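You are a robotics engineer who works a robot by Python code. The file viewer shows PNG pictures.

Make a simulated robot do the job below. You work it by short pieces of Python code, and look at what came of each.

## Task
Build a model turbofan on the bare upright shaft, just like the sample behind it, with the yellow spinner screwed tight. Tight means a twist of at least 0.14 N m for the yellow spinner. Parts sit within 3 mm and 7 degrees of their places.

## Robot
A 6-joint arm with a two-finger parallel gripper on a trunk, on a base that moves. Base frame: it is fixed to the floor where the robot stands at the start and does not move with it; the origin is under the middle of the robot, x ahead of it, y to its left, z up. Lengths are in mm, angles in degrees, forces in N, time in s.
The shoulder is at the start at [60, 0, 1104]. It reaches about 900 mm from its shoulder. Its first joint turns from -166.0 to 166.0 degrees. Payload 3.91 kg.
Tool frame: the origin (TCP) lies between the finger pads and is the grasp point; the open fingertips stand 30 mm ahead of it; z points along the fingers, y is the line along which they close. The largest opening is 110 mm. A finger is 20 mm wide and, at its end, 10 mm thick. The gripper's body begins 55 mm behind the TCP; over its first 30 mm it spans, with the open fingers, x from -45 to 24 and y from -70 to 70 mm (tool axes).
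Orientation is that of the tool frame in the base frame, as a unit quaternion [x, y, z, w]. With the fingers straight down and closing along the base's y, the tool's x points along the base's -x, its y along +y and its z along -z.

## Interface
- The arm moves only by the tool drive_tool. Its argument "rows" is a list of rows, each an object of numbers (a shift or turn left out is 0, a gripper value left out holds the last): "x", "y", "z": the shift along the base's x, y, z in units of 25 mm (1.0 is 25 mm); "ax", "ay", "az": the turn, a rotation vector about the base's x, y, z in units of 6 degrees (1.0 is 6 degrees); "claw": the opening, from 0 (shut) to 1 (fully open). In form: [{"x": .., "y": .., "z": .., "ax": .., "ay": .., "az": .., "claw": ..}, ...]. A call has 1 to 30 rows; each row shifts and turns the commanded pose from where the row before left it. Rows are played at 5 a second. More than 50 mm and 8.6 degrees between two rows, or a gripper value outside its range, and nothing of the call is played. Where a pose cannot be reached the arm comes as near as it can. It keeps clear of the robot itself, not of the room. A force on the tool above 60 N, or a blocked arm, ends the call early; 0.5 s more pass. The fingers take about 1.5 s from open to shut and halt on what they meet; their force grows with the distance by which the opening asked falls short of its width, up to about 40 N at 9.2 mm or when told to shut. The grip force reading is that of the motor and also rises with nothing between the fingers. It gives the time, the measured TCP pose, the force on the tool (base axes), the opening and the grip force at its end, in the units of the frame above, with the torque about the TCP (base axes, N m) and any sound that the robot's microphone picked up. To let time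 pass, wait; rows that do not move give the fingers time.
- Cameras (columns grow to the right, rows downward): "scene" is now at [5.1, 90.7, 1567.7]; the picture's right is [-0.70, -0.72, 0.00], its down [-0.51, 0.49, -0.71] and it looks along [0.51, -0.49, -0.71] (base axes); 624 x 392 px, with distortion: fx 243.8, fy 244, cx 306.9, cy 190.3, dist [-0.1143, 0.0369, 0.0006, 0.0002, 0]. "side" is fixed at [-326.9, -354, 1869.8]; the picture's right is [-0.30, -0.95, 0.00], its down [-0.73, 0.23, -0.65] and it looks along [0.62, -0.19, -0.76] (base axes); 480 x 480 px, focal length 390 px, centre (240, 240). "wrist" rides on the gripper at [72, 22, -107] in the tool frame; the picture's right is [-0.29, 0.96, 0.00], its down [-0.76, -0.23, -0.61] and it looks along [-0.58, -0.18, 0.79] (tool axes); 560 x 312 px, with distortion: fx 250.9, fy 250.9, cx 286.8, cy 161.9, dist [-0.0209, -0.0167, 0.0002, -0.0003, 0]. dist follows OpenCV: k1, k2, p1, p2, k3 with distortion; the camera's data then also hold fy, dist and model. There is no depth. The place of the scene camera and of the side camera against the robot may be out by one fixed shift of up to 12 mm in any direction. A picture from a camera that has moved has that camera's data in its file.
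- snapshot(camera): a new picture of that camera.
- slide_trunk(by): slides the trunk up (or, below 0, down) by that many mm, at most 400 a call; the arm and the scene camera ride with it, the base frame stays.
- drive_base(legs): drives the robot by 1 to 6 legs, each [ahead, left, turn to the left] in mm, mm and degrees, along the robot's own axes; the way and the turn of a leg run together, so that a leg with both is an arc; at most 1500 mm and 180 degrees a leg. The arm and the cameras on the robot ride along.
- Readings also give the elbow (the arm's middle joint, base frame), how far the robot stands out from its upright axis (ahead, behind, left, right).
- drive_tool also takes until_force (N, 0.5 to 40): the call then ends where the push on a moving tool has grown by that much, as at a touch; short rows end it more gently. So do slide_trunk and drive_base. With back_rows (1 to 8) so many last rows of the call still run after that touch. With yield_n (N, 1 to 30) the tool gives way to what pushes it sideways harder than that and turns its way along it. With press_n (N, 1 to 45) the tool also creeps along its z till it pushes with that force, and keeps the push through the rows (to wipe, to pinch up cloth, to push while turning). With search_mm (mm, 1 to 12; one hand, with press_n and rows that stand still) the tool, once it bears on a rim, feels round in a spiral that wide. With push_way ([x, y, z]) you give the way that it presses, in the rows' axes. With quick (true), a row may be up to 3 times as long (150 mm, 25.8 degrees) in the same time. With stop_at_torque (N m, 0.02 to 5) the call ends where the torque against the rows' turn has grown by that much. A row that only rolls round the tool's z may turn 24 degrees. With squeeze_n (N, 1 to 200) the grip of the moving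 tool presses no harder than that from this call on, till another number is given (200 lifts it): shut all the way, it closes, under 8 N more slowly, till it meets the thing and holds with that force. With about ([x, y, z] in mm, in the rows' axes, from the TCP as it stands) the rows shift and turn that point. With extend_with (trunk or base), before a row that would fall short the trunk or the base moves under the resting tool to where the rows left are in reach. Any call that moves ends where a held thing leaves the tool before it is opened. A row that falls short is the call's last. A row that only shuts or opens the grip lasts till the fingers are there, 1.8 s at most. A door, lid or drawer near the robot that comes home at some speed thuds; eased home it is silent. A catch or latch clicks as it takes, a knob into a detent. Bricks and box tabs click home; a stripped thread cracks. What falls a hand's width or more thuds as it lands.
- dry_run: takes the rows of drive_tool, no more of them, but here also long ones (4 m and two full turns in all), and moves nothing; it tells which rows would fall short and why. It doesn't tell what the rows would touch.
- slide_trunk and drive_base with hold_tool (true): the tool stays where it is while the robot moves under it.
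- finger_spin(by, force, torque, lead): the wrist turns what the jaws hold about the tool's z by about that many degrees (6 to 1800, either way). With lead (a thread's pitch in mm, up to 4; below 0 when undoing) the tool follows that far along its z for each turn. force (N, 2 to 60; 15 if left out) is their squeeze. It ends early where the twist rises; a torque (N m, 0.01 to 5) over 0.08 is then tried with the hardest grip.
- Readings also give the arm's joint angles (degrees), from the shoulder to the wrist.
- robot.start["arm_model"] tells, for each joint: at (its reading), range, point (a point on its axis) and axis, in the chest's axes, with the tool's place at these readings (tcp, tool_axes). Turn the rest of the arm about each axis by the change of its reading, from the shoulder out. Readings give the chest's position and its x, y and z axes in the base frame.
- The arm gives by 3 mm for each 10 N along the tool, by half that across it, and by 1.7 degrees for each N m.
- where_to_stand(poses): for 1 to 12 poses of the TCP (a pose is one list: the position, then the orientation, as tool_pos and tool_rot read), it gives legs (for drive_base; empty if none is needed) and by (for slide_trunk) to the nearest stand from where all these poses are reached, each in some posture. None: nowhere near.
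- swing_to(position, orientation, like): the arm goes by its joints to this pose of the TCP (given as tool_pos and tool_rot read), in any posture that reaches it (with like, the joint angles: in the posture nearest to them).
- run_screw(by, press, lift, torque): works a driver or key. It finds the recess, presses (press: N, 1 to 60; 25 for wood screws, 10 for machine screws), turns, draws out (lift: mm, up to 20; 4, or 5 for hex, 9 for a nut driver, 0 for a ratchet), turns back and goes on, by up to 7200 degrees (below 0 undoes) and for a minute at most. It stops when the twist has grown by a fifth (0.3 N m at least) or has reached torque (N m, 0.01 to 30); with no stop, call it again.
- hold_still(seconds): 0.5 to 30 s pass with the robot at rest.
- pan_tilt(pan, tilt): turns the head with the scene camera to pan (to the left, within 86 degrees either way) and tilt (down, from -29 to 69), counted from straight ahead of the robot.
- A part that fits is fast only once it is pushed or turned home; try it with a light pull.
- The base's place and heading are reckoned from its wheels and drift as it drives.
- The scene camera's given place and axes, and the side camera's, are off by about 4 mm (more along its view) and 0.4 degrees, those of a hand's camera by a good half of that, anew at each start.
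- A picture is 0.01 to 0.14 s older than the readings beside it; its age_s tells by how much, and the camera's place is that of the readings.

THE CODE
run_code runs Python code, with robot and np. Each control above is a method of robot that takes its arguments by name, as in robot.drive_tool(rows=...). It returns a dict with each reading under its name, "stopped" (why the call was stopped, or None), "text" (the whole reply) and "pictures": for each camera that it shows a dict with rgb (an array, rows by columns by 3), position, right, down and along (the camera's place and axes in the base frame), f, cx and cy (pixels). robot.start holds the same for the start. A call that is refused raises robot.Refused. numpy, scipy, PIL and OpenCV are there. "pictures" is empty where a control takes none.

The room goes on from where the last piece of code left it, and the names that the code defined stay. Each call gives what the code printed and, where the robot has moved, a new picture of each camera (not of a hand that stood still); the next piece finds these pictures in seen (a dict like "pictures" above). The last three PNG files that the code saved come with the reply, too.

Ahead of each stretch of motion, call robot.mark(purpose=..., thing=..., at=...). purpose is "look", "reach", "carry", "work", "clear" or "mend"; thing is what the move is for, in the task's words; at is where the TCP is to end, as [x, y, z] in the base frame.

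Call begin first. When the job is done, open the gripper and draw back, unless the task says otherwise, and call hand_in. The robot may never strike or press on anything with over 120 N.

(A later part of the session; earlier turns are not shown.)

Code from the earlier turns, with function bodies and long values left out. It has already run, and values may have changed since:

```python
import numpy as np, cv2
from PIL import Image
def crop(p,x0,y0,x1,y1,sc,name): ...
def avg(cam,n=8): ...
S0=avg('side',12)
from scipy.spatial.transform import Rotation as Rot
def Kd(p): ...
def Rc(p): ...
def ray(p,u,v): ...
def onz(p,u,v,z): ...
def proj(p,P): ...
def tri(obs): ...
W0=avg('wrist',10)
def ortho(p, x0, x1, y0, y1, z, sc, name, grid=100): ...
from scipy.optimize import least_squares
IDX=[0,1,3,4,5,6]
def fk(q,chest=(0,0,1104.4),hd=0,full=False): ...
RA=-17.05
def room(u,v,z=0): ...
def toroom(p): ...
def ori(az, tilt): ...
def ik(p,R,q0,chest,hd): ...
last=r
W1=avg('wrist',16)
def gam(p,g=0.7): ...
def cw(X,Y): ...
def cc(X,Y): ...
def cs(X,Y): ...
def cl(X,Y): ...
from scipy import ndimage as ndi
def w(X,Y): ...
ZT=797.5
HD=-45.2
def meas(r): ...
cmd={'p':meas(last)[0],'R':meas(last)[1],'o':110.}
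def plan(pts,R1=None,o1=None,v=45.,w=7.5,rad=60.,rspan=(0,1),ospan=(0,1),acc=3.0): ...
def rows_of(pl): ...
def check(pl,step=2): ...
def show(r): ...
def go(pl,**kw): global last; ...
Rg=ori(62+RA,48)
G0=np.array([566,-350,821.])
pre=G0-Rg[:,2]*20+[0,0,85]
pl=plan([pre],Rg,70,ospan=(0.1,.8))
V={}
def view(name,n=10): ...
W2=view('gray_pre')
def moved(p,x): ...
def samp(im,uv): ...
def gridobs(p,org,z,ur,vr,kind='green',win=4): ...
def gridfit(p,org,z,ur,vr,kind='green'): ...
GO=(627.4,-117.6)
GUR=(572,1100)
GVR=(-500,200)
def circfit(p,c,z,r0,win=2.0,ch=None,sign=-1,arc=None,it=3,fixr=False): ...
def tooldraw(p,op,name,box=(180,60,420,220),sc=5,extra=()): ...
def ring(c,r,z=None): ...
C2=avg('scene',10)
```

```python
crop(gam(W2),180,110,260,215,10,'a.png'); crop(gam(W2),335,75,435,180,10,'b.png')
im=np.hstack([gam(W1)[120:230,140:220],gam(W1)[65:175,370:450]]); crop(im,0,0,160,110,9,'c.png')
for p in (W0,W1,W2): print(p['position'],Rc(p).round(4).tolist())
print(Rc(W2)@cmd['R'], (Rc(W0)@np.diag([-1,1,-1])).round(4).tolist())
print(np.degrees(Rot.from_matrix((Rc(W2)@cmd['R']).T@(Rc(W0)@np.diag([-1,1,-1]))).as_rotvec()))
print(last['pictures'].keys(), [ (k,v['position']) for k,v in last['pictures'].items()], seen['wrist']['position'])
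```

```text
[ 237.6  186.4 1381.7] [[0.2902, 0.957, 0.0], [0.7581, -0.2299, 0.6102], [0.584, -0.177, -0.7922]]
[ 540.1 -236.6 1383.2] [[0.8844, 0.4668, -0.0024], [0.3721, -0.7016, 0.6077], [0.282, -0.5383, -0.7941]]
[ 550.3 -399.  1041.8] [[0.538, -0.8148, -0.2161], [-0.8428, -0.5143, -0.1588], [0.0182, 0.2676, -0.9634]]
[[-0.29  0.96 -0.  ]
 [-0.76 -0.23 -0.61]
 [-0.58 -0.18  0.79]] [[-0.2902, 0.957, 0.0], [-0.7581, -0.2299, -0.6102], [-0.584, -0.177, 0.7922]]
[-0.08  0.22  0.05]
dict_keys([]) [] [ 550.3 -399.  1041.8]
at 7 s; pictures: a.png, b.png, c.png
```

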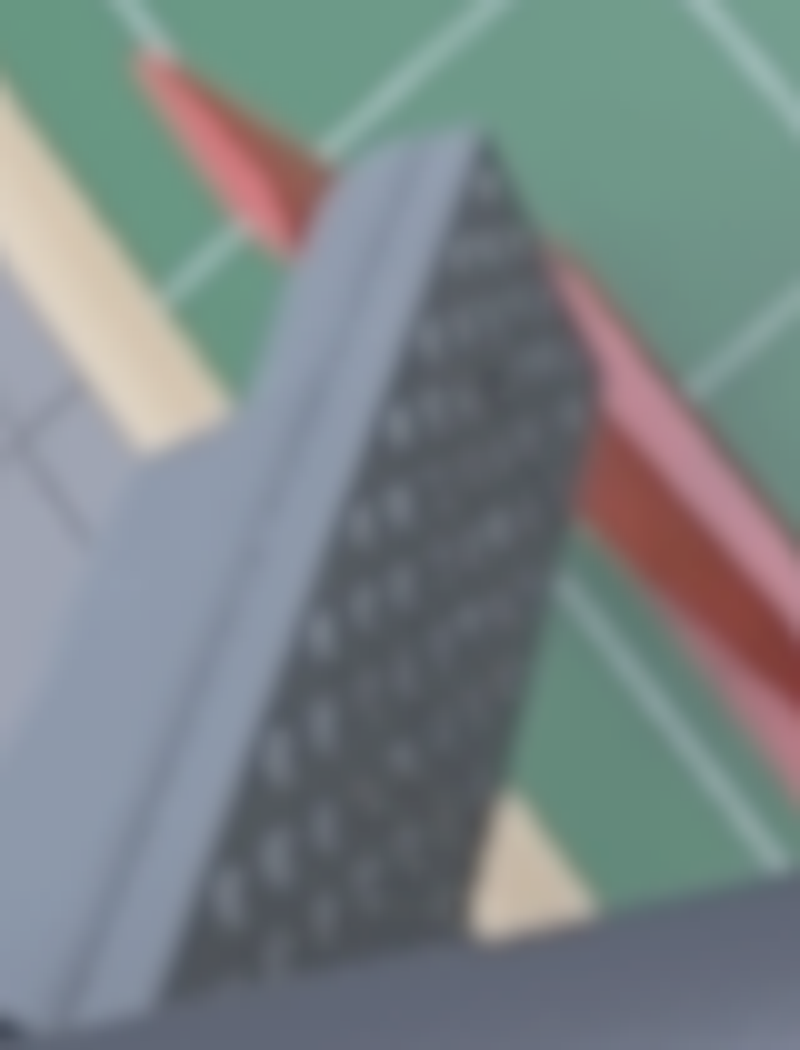

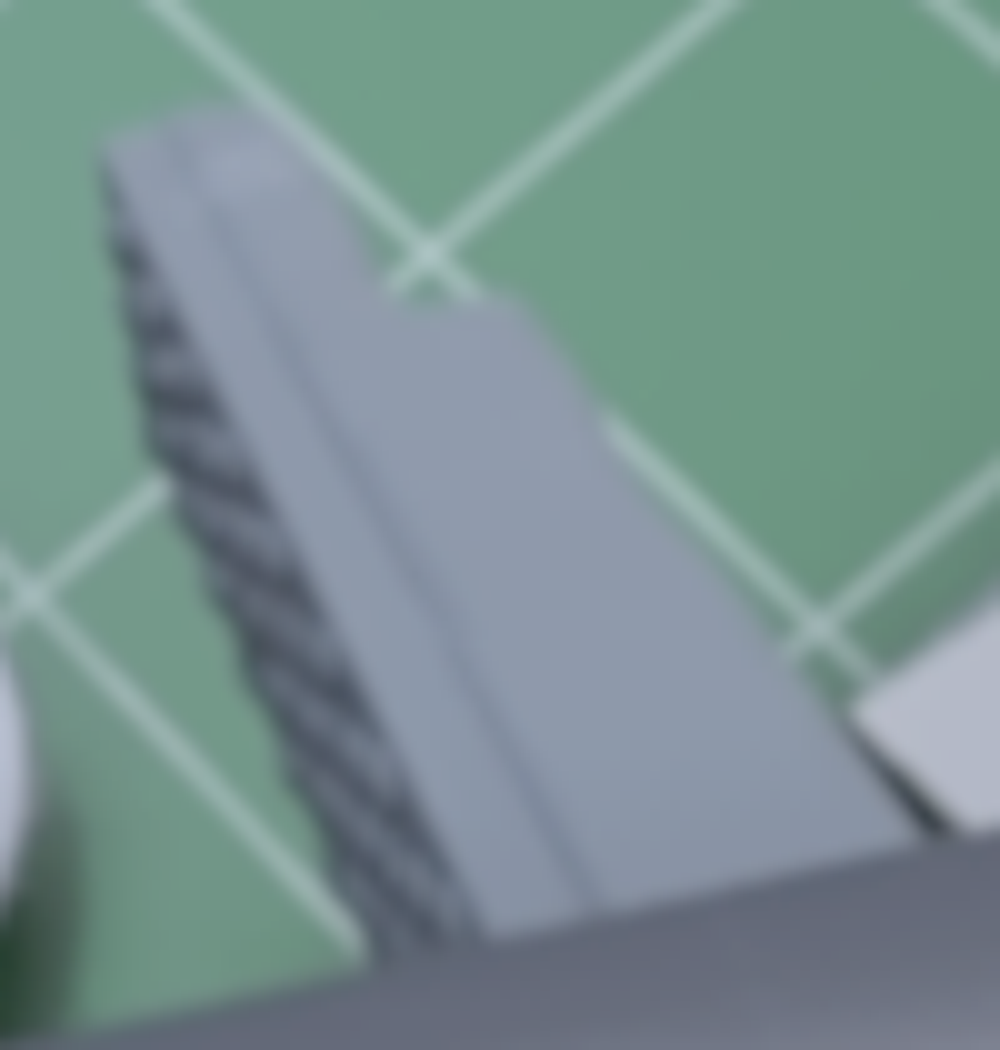

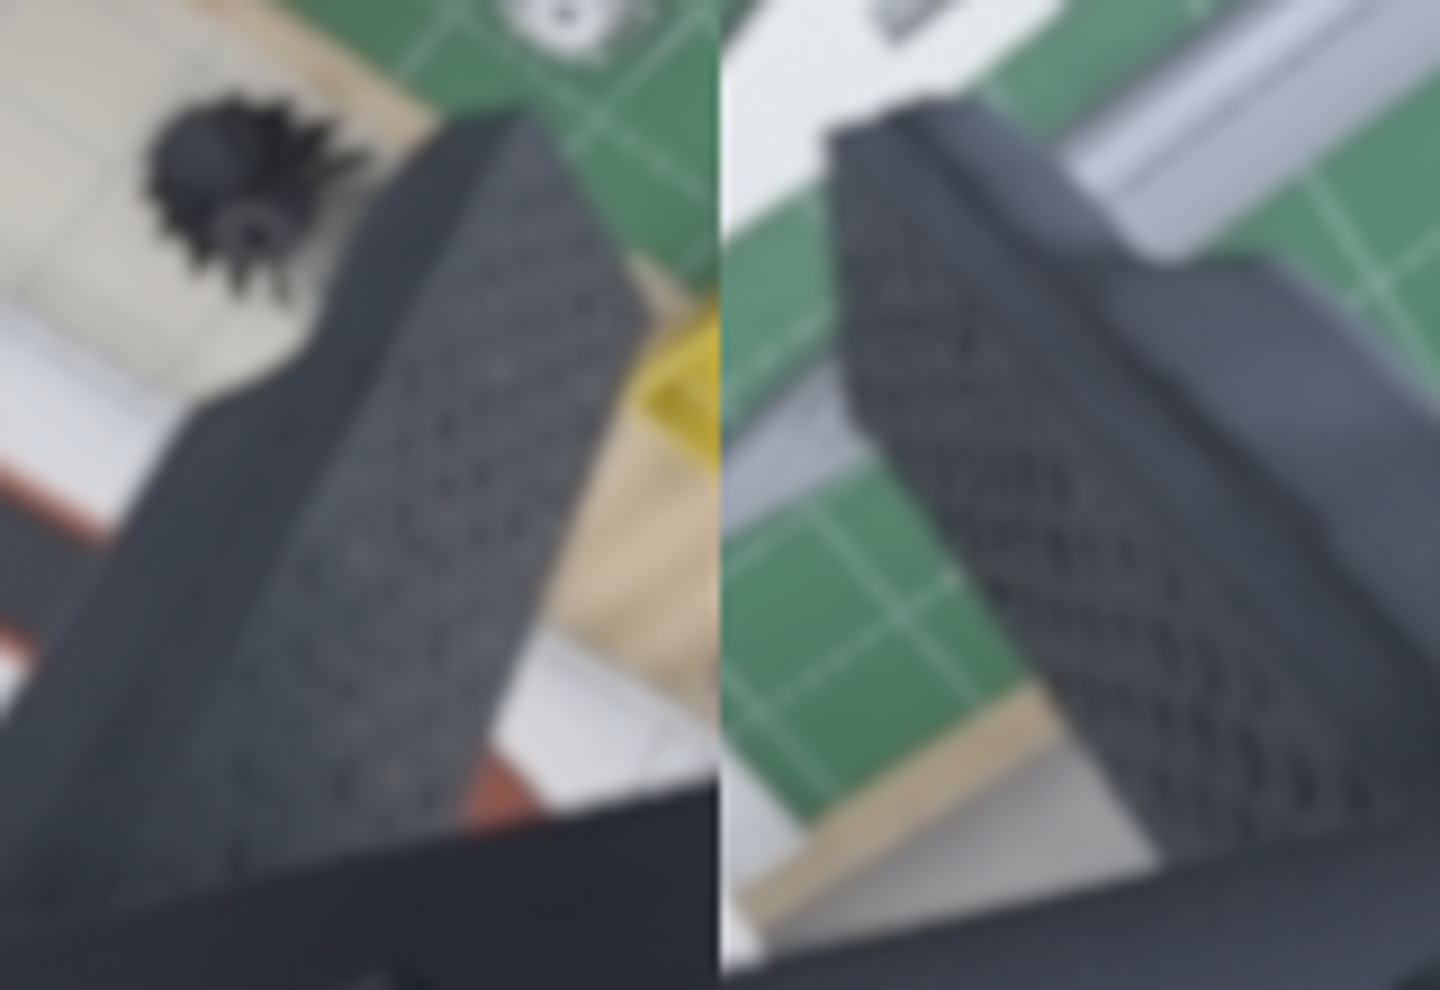

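```python
RCT=Rc(W0)@np.diag([-1,1,-1.]); RCT=Rot.from_matrix(RCT).as_matrix()
CT0=dict(W0); CT0['right'],CT0['down'],CT0['along']=RCT; CT0['position']=np.array([72,22,-107.])
a_=lambda X,Y:np.array([180+X/10-.5,110+Y/10-.5]); b_=lambda X,Y:np.array([335+X/10-.5,75+Y/10-.5])
c_=lambda X,Y:np.array([140+X/9-.5,120+Y/9-.5]); d_=lambda X,Y:np.array([370+(X-720)/9-.5,65+Y/9-.5])
FP=[(70,-1,1,a_(485,116)),(70,-1,-1,a_(609,378)),(70,1,1,b_(96,137)),(70,1,-1,b_(147,445)),(110,-1,1,c_(526,96)),(110,-1,-1,c_(653,320)),(110,1,1,d_(825,131)),(110,1,-1,d_(848,418))]
FL=[(70,-1,1,a_(160,1000)),(70,-1,-1,a_(467,930)),(70,1,1,b_(487,935)),(70,1,-1,b_(368,945)),(110,-1,-1,c_(462,810)),(110,1,-1,d_(1160,860))]
def fres(x,full=True):
    c=moved(CT0,x[:6]); out=[]
    for o,sy,sx,uv in FP: out+=list(proj(c,[sx*(10+x[7]),sy*(o/2+x[6]),30])[0]-uv)
    for o,sy,sx,uv in FL:
        a,b=proj(c,[[sx*(10+x[7]),sy*(o/2+x[6]),-15],[sx*(10+x[7]),sy*(o/2+x[6]),-45]]); d=(b-a)/np.linalg.norm(b-a); e=uv-a; out.append(d[0]*e[1]-d[1]*e[0])
    return np.r_[np.array(out)/.3,x[:3]/2.5,x[3:6]/.2,x[6]/.3,x[7]/.3]
rr=least_squares(fres,np.zeros(8)); print(rr.x,(rr.fun*.3)[:22],np.sqrt(np.diag(np.linalg.inv(rr.jac.T@rr.jac))))
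HE=rr.x[:6].copy()
def cam(p,pos=None,R=None):
    c=moved(CT0,HE); pos=p['cp'] if pos is None else pos; R=p['cR'] if R is None else R
    q=dict(p); q['right'],q['down'],q['along']=Rc(c)@R.T; q['position']=pos+R@c['position']; q['tp'],q['tR']=pos,R; return q
def campose(p):
    R=Rc(p).T@RCT; R=Rot.from_matrix(R).as_matrix(); return p['position']-R@CT0['position'],R
cmd['p']=np.array([556.5,-361.3,918.3]); W2['cp']=cmd['p'].copy()
for n,p in (('W0',cam(W0,*campose(W0))),('W1',cam(W1,*campose(W1))),('W2r',cam(W2,*campose(W2))),('W2',cam(W2))):
    print(n,p['position'],gridfit(p,GO,801,GUR,GVR)[:3])
A=moved(W1,gridfit(W1,GO,801,GUR,GVR)[0]); Bc=moved(W2,gridfit(W2,GO,801,GUR,GVR)[0]); A0=moved(W0,gridfit(W0,GO,801,GUR,GVR)[0])
for z in (824,827,830):
    print(z,circfit(Bc,onz(Bc,310.3,151.5,z),z,4,2,sign=1),circfit(A,onz(A,273,40.3,z),z,4,3,sign=1),circfit(A0,onz(A0,143.5,173.5,z),z,4,3,sign=1),circfit(cam(W2),onz(cam(W2),310.3,151.5,z),z,4,2,sign=1))
```

```text
[-3.11 -3.12  3.69 -0.28 -0.08 -0.18 -0.06 -0.32] [-0.24  0.52  0.13 -0.02  0.29  0.72  0.21  0.06 -0.11 -0.05  0.28 -0.42  0.08 -0.31 -0.14 -0.68 -0.59  0.55  0.28 -0.49  0.14 -0.26] [0.38 0.23 0.51 0.07 0.12 0.08 0.17 0.06]
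W0 [ 240.71  183.28 1378.01] (array([ 0.46,  1.55,  5.18, -0.27,  0.45, -0.01]), 152, np.float64(0.09085397960856022))
W1 [ 540.06 -241.   1379.51] (array([-2.79,  4.09,  3.62, -0.16, -0.03,  0.05]), 442, np.float64(0.04704202096055831))
W2r [ 548.58 -396.31 1037.03] (array([-3.65, -1.2 ,  4.51,  0.27,  0.2 ,  0.25]), 261, np.float64(0.038236086539156014))
W2 [ 548.13 -396.34 1038.63] (array([-3.19, -1.18,  2.91,  0.41,  0.04,  0.16]), 261, np.float64(0.03821922986402698))
824 (array([ 567.72, -350.05,  824.  ]), 3.66, 0.02) (array([ 567.6 , -351.13,  824.  ]), 3.06, 0.07) (array([ 568.78, -352.68,  824.  ]), 3.95, 0.3) (array([ 570.85, -351.18,  824.  ]), 3.6, 0.02)
827 (array([ 567.41, -350.7 ,  827.  ]), 3.61, 0.02) (array([ 567.44, -350.51,  827.  ]), 3.04, 0.07) (array([ 567.02, -349.8 ,  827.  ]), 3.93, 0.3) (array([ 570.53, -351.81,  827.  ]), 3.55, 0.02)
830 (array([ 567.09, -351.36,  830.  ]), 3.56, 0.02) (array([ 567.28, -349.9 ,  830.  ]), 3.03, 0.07) (array([ 565.26, -346.91,  830.  ]), 3.91, 0.3) (array([ 570.22, -352.44,  830.  ]), 3.5, 0.02)
at 7 s; pictures: none, as the robot has not moved
```

```python
ZT=798.
c2=cam(W2)
def boxpts(lo,hi,st=3.):
    g=[np.linspace(a,b,max(2,int((b-a)/st)+1)) for a,b in zip(lo,hi)]
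    X=np.array(np.meshgrid(*g,indexing='ij')).reshape(3,-1).T
    return X[(np.isclose(X,lo)|np.isclose(X,hi)).any(1)]
def handpts(op):
    h=op/2; F=np.vstack([boxpts((-10,h,5),(10,h+10,30),2),boxpts((-10,h,-55),(10,h+19,7),2)])
    return {'fing':np.vstack([F,F*[1,-1,1]]),'body':np.vstack([boxpts((-45,-72,-85),(24,72,-55),4),boxpts((-50,-60,-140),(40,60,-85),6),boxpts((-50,-55,-250),(50,55,-140),8)]),
            'cam':boxpts((-24,-15,-26),(24,15,4),4)@RCT+[72,22,-107]}
from scipy.spatial import cKDTree
def clear(poses,obst,op):
    H=handpts(op); out={}
    for n,O in obst.items():
        T=cKDTree(O)
        out[n]={k:round(min(T.query(X@R.T+p)[0].min() for p,R,*_ in poses),1).item() for k,X in H.items()}
    out['lowest']={k:round(min((X@R.T+p)[:,2].min() for p,R,*_ in poses),1).item() for k,X in H.items()}
    return out
print(toroom(onz(c2,274,195,803)),toroom(onz(c2,195,116,868)),toroom(onz(c2,268,187,812)),toroom(onz(c2,421,146,810)))
fin=np.array([room(u,v,z) for u in (588,594,600) for v in np.arange(-180,-98,2.) for z in np.arange(798,876,2.) if z<812+(v+175)*1.15])
wing=np.array([room(u,v,812) for u in np.arange(570,850,4.) for v in np.arange(-380,-222,4.)])
G0=np.array([570.85,-351.2,822.]); tg=G0-Rg[:,2]*17
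pl=plan([tg+[0,0,35],tg],None,62,v=25,ospan=(0,.5))
print(tg,clear(pl,{'fin':fin,'wing':wing},64))
```

```text
[ 595.88 -172.68  803.  ] [597.51 -95.39 868.  ] [ 597.81 -164.93  812.  ] [ 723.59 -225.53  810.  ]
[ 561.91 -360.13  833.38] {'fin': {'fing': 0.3, 'body': 49.3, 'cam': 119.4}, 'wing': {'fing': 20.3, 'body': 24.7, 'cam': 135.1}, 'lowest': {'fing': 805.9, 'body': 836.7, 'cam': 947.1}}
at 7 s; pictures: none, as the robot has not moved
```

```python
fin=np.array([room(u,v,z) for u in (591,594,597,600,603) for v in np.arange(-174,-94,2.) for z in np.arange(798,872,2.) if (z<812 or (abs(u-597)<4 and z<812+(v+168)*1.15))])
for az in (62,70,80,90,100):
    R=ori(az+RA,48); tg=G0-R[:,2]*17
    pl=plan([tg+[0,0,30],tg],R,57,v=25,ospan=(0,.5),rspan=(0,.7))
    print(az,len(pl),clear(pl,{'fin':fin,'wing':wing},58))
im=ortho(c2,490,620,-400,-260,808,6,'a.png',grid=20)
```

```text
62 7 {'fin': {'fing': 0.9, 'body': 56.2, 'cam': 124.7}, 'wing': {'fing': 21.2, 'body': 24.7, 'cam': 135.1}, 'lowest': {'fing': 805.9, 'body': 836.7, 'cam': 947.1}}
70 7 {'fin': {'fing': 4.6, 'body': 61.4, 'cam': 126.4}, 'wing': {'fing': 24.6, 'body': 24.7, 'cam': 135.1}, 'lowest': {'fing': 805.9, 'body': 836.7, 'cam': 947.1}}
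80 7 {'fin': {'fing': 7.0, 'body': 68.5, 'cam': 128.3}, 'wing': {'fing': 29.4, 'body': 24.7, 'cam': 135.1}, 'lowest': {'fing': 805.9, 'body': 836.7, 'cam': 947.1}}
90 8 {'fin': {'fing': 6.7, 'body': 75.9, 'cam': 130.0}, 'wing': {'fing': 34.6, 'body': 24.8, 'cam': 135.1}, 'lowest': {'fing': 805.9, 'body': 836.7, 'cam': 947.1}}
100 10 {'fin': {'fing': 6.1, 'body': 81.9, 'cam': 131.2}, 'wing': {'fing': 29.4, 'body': 24.7, 'cam': 135.1}, 'lowest': {'fing': 805.9, 'body': 836.7, 'cam': 947.1}}
at 7 s; pictures: a.png
```

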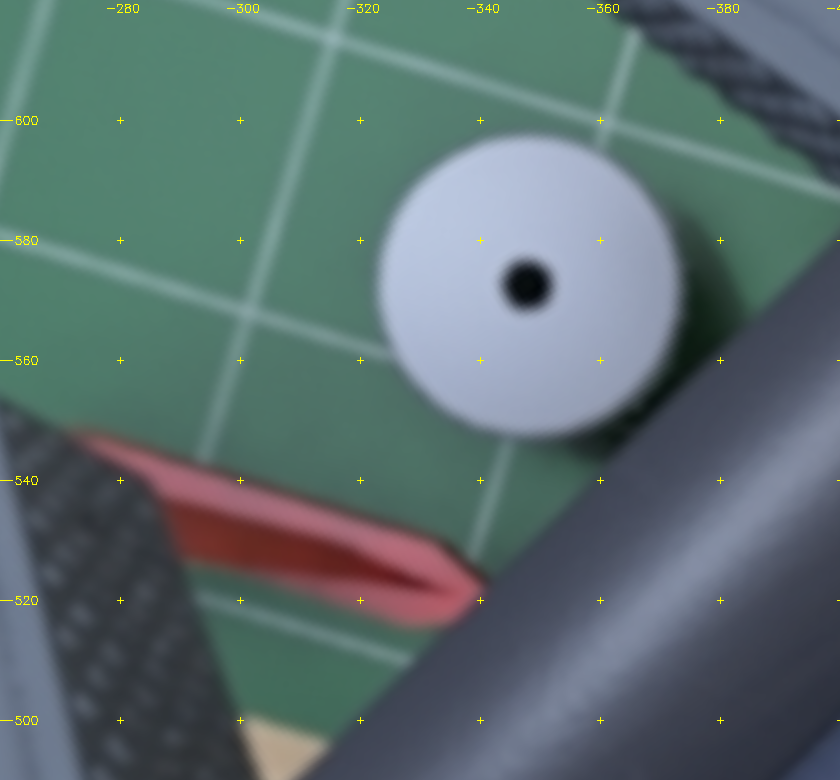

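```python
Rg=ori(80+RA,48); tg=G0-Rg[:,2]*17
pl=plan([tg+room(0,-12,35),tg],Rg,57,v=25,w=6,ospan=(0,.4),rspan=(0,.7))
print(clear(pl,{'fin':fin,'wing':wing},58)); check(pl)
robot.mark(purpose='reach',thing='grey exhaust nozzle',at=tg.tolist())
r=go(pl)
p=cam(view('gray_at'))
for z in (822,824,826):
    h=circfit(p,[570.85,-351.2],z,3.6,2.5,sign=1); print(h,circfit(p,h[0],z,23.2,2,sign=0),(h[0]-cmd['p'])@cmd['R'])
print(campose(V['gray_at'])[0]-cmd['p'],gridfit(p,GO,801,GUR,GVR)[:3])
tooldraw(p,57,'a.png')
```

```text
{'fin': {'fing': 7.0, 'body': 68.5, 'cam': 128.3}, 'wing': {'fing': 29.4, 'body': 24.7, 'cam': 135.1}, 'lowest': {'fing': 805.9, 'body': 836.7, 'cam': 947.1}}
0 [ 556.84 -362.14  914.96] [  8.7   44.39 122.18  69.5   51.47  17.03] dq 0.9 0.0
2 [ 559.01 -367.24  893.66] [  8.21  49.34 117.4   64.14  52.69  16.14] dq 3.5 0.0
4 [ 562.08 -369.53  863.43] [  6.44  55.77 110.79  56.76  54.42  15.18] dq 3.4 0.0
6 [ 564.78 -363.52  836.65] [  5.26  60.57 109.24  59.04  52.65  11.8 ] dq 1.7 0.0
7 [ 565.1  -362.45  833.38] [  5.1   61.14 109.12  59.48  52.39  11.33] dq 0.6 0.0
every row is in reach
t 8.6 pos [ 565.3 -363.   834.2] err [ 0.2  -0.55  0.82] [-0.16, 0.18, -0.01] F [-0.3, -0.6, 0.5] T [-0.02, -0.01, 0.01] open 56.8 grip 0.0 q [5.1, 60.6, 0.0, 109.5, 59.5, 52.2, 11.6] chest [242.5, -200.2, 1104.6] stopped None
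  >> joints allow a turn about the tool's z of: [160.0, -180.0]
(array([ 570.92, -350.93,  822.  ]), 3.93, 0.02) (array([ 570.83, -350.99,  822.  ]), 23.17, 0.06) [ 0.18 -0.06 17.21]
(array([ 570.88, -351.65,  824.  ]), 3.87, 0.02) (array([ 570.78, -351.71,  824.  ]), 22.82, 0.06) [ 1.23  0.23 15.38]
(array([ 570.83, -352.37,  826.  ]), 3.81, 0.02) (array([ 570.74, -352.43,  826.  ]), 22.47, 0.06) [ 2.27  0.51 13.55]
[0.62 1.31 0.11] (array([-2.19, -0.18,  4.54,  0.14,  0.46,  0.03]), 108, np.float64(0.06469726889086183))
at 9 s; pictures: scene, wrist, side, a.png
```

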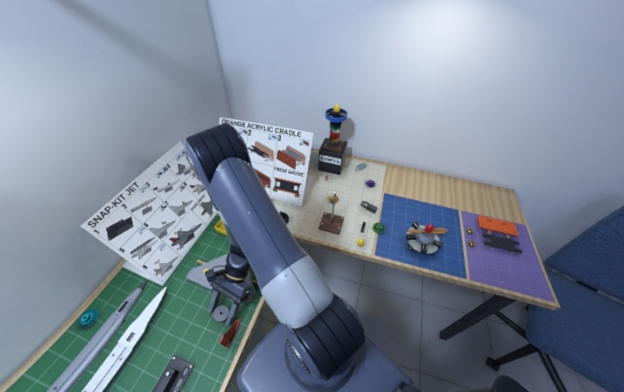

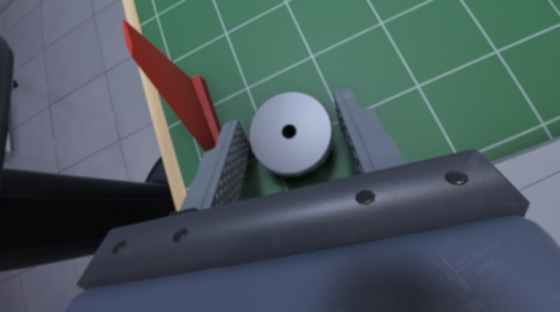

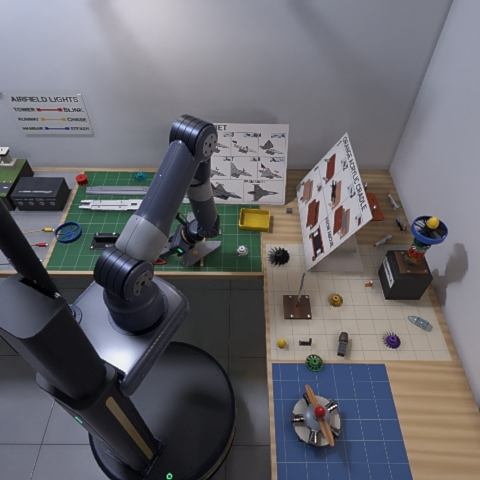

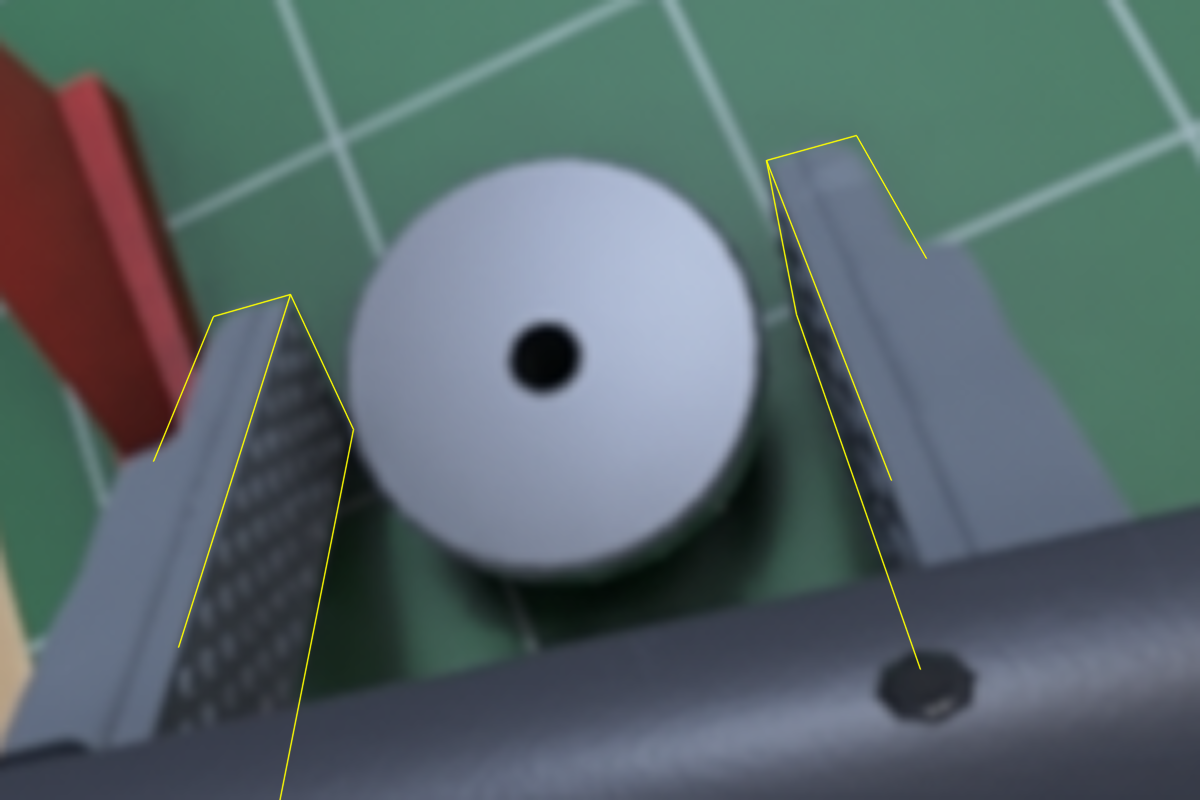

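```python
def grip(o,sq=None):
    kw={} if sq is None else dict(squeeze_n=sq)
    return go([(cmd['p'],cmd['R'],o)],**kw)
r=grip(0,16)
p=cam(view('gray_held'))
h=circfit(p,[570.85,-351.2],822,3.6,2.5,sign=1); print(h,circfit(p,h[0],822,23.2,2,sign=0),(h[0]-cmd['p'])@cmd['R'])
OFF=np.array([2.7,0.7,-3.5])   # grid frame -> command frame
A1=moved(A,np.r_[OFF,0,0,0])
for z in (804,807): print(onz(A1,*cw(538,466)[1:],z))
sc4=np.mean([onz(A1,*cw(*a)[1:],807) for a in [(470,382),(631,487),(586,566),(430,467)]],0); print(sc4,toroom(sc4))
for z in (975,985,995): print(onz(A1,*cw(222,699)[1:],z))
SH=np.array([sc4[0],sc4[1],985.])
Rs=ori(-40+RA,48)
pre=SH+[0,0,26+22]-Rs[:,2]*17-room(np.cos(np.radians(-85)),np.sin(np.radians(-85)))*75
pl=plan([cmd['p']+room(0,-15,130),room(500,-400,1035),pre],Rs,v=42,w=7.5,rad=[70,100],rspan=(.1,.95)); check(pl)
print(clear(pl,{'fin':fin},47))
```

```text
t 10.1 pos [ 565.2 -363.2  834.3] err [ 0.1  -0.75  0.92] [-0.09, -0.15, -0.35] F [-0.9, -0.5, 0.7] T [-0.03, -0.05, -0.02] open 46.8 grip 13.7 q [5.2, 60.7, 0.0, 109.5, 59.7, 52.3, 11.2] chest [242.5, -200.2, 1104.6] stopped None
  >> mean force: [0.05, 0.02, 0.17]
  >> joints allow a turn about the tool's z of: [160.0, -180.0]
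(array([ 571.01, -350.  ,  822.  ]), 3.92, 0.02) (array([ 570.87, -350.08,  822.  ]), 23.19, 0.05) [ 0.76 -0.4  17.85]
[ 226.98 -706.45  804.  ]
[ 228.61 -704.    807.  ]
[ 225.62 -711.22  807.  ] [ 424.24 -613.8   807.  ]
[ 222.47 -711.33  975.  ]
[ 230.31 -699.59  985.  ]
[ 238.16 -687.85  995.  ]
0 [ 564.88 -363.18  840.  ] [  5.21  59.96 109.56  58.89  52.79  12.12] dq 0.9 0.0
2 [ 563.09 -369.02  892.96] [  6.24  50.44 112.23  54.69  56.58  19.12] dq 6.0 0.0
4 [ 543.81 -388.56  956.61] [ 13.39  37.05 119.19  56.77  58.24  26.99] dq 5.8 0.0
6 [ 508.01 -416.9   982.22] [ 24.16  30.1  123.99  58.34  58.14  30.04] dq 5.5 0.0
8 [ 472.51 -443.94  994.97] [ 34.71  25.76 127.45  60.69  57.16  31.92] dq 5.1 0.0
10 [ 438.94 -469.49 1006.99] [ 44.06  21.74 129.84  63.4   55.91  34.92] dq 4.5 0.0
12 [ 405.46 -495.03 1018.02] [ 52.1   18.21 131.27  66.6   54.01  38.82] dq 3.8 0.0
14 [ 370.32 -521.97 1027.33] [ 58.64  15.58 131.69  70.5   51.05  43.26] dq 3.1 0.0
16 [ 331.16 -552.15 1035.05] [ 63.67  14.28 130.78  75.03  46.79  48.07] dq 2.4 0.0
18 [ 281.61 -590.56 1040.87] [ 67.84  15.41 127.31  79.51  41.5   53.22] dq 2.7 0.0
20 [ 239.66 -623.18 1043.99] [ 71.61  19.06 121.14  77.66  41.08  57.24] dq 3.1 0.0
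21 [ 234.41 -627.27 1044.38] [ 72.17  19.71 120.07  76.85  41.53  57.75] dq 1.1 0.0
every row is in reach
{'fin': {'fing': 13.5, 'body': 73.5, 'cam': 133.6}, 'lowest': {'fing': 812.5, 'body': 843.4, 'cam': 953.7}}
at 10 s; pictures: scene, wrist, side
```

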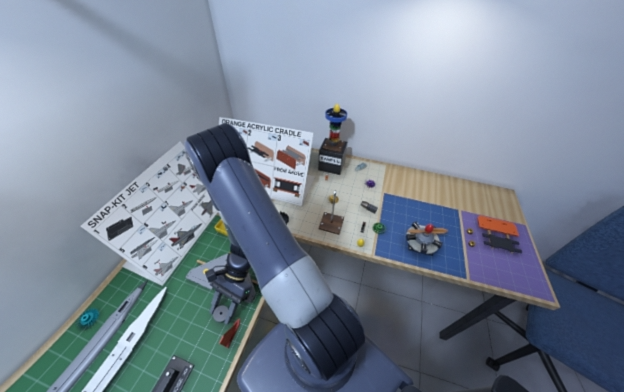

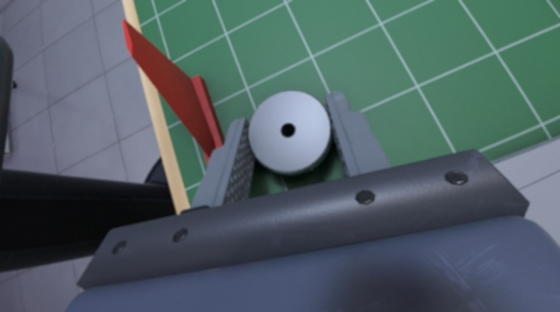

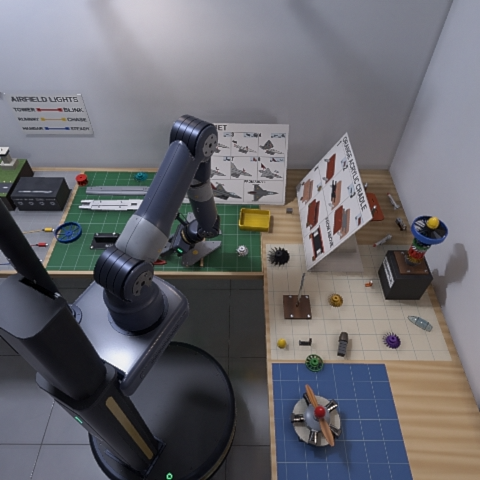

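```python
SH[2]=976
pre=SH+[0,0,26+20]-Rs[:,2]*17-room(np.cos(np.radians(-85)),np.sin(np.radians(-85)))*75
pl=plan([cmd['p']+room(0,-15,130),room(500,-400,1025),pre],Rs,v=42,w=7.5,rad=[70,100],rspan=(.1,.95))
robot.mark(purpose='carry',thing='grey exhaust nozzle',at=(np.r_[SH[:2],831]-Rs[:,2]*17).tolist())
r=go(pl)
p=cam(view('sh1',16))
print(campose(V['sh1'])[0]-cmd['p'])
crop(p,120,0,480,220,4,'a.png')
S2=avg('side',6); crop(gam(S2),220,200,340,330,8,'b.png')
C3=avg('scene',6); crop(gam(C3),270,130,400,260,8,'c.png')
```

```text
t 15.0 pos [ 233.9 -627.3 1031.9] err [-0.51 -0.03 -1.48] [0.15, 0.17, -0.37] F [-0.5, 0.0, -0.7] T [-0.05, 0.0, -0.02] open 46.8 grip 13.7 q [71.8, 21.5, 0.0, 120.5, 79.5, 40.6, 54.7] chest [239.9, -198.5, 1105.1] stopped None
  >> joints allow a turn about the tool's z of: [110.0, -220.0]
[ 0.31  0.87 -0.44]
at 15 s; pictures: scene, wrist, side, a.png, b.png, c.png
```

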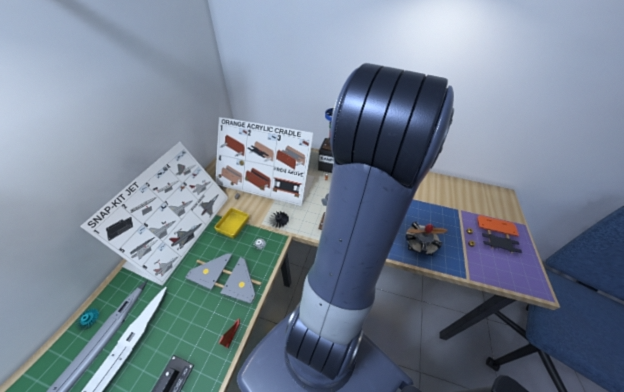

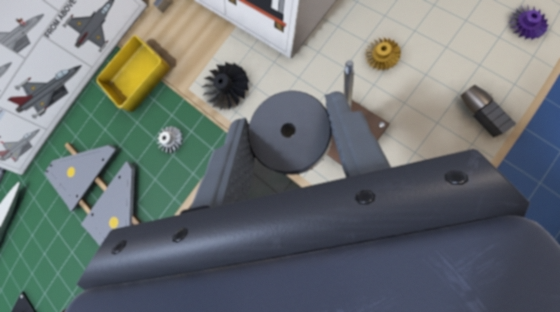

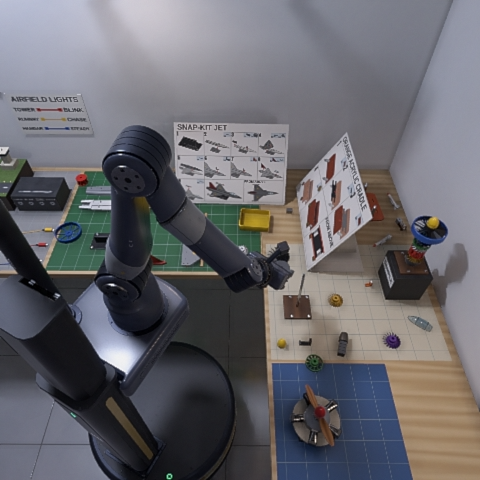

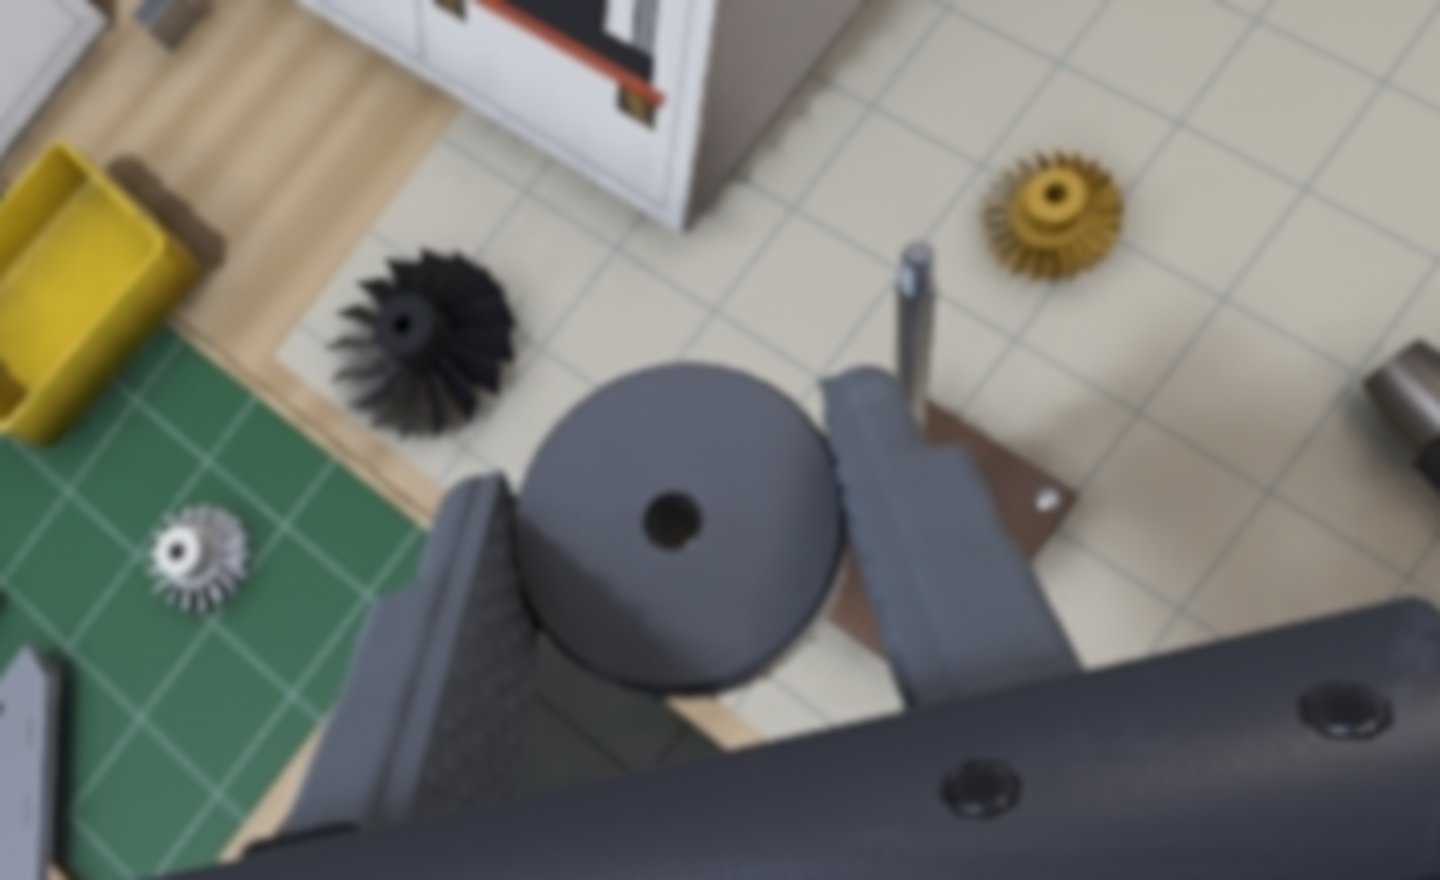

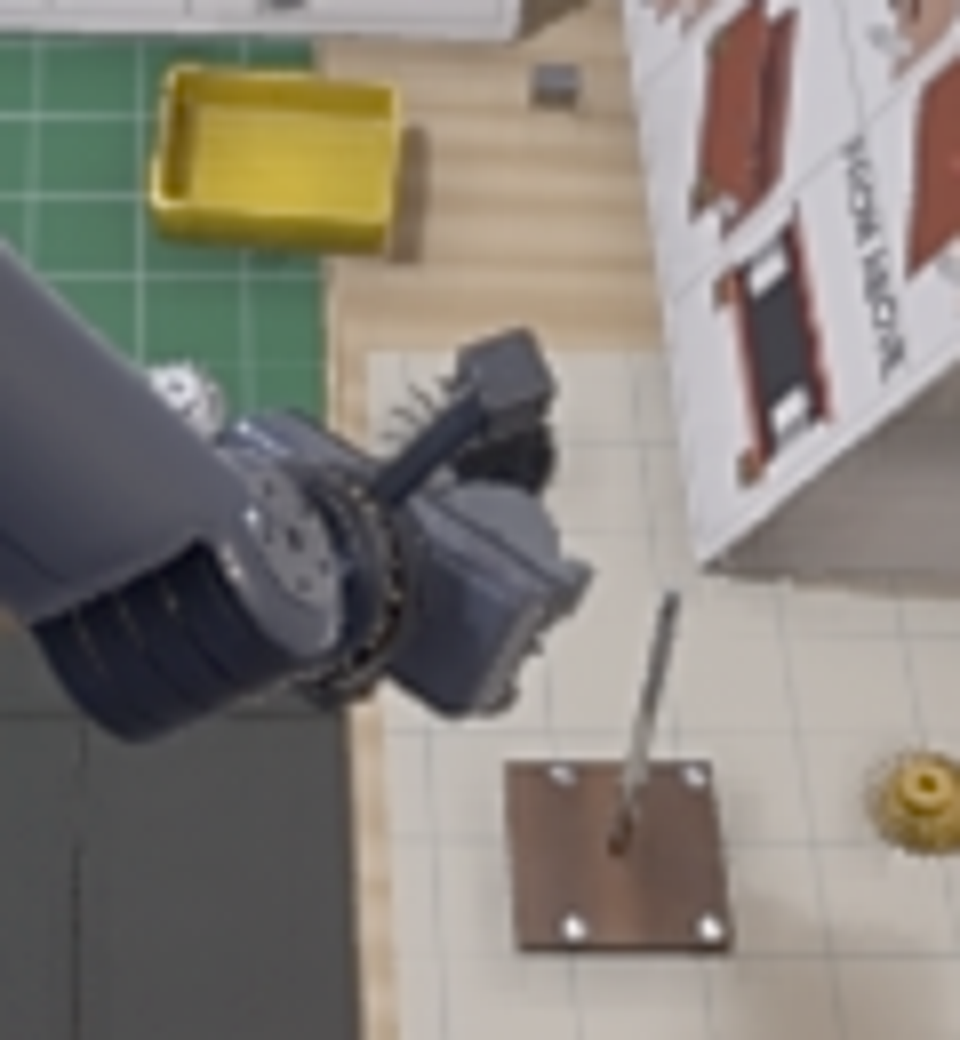

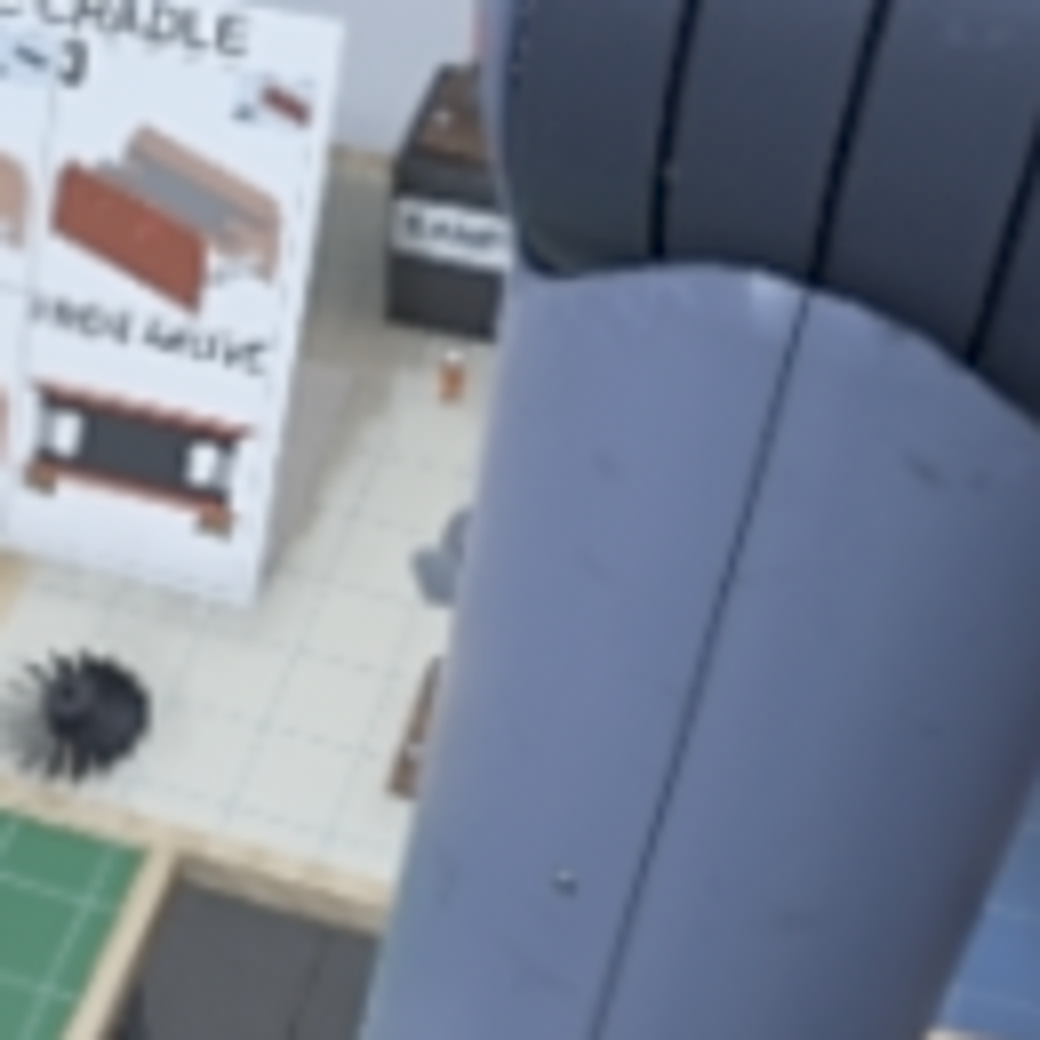

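```python
p=cam(V['sh1'])
xg,n,e,og=gridfit(p,GO,801,GUR,GVR); print(xg,n,e)
pg=moved(p,xg)
e_=lambda X,Y:(120+X/4-.5,Y/4-.5)
for a in [(1180,125),(1138,413),(792,210),(870,108),(1270,492),(1360,335),(716,312)]: print(toroom(onz(pg,*e_(*a),801)))
crop(gam(p),325,45,375,115,16,'a.png')
crop(gam(W1),25,95,105,160,14,'b.png')
crop(gam(p),355,28,410,80,18,'c.png')
```

```text
[-4.16  0.76  2.8   0.16 -0.16 -0.01] 350 0.04142638244210285
[ 432.07 -787.07  801.  ]
[ 382.67 -687.43  801.  ]
[ 532.63 -686.66  801.  ]
[ 532.79 -736.84  801.  ]
[ 332.46 -687.68  801.  ]
[ 339.24 -750.4   801.  ]
[ 531.89 -637.36  801.  ]
at 15 s; pictures: a.png, b.png, c.png
```

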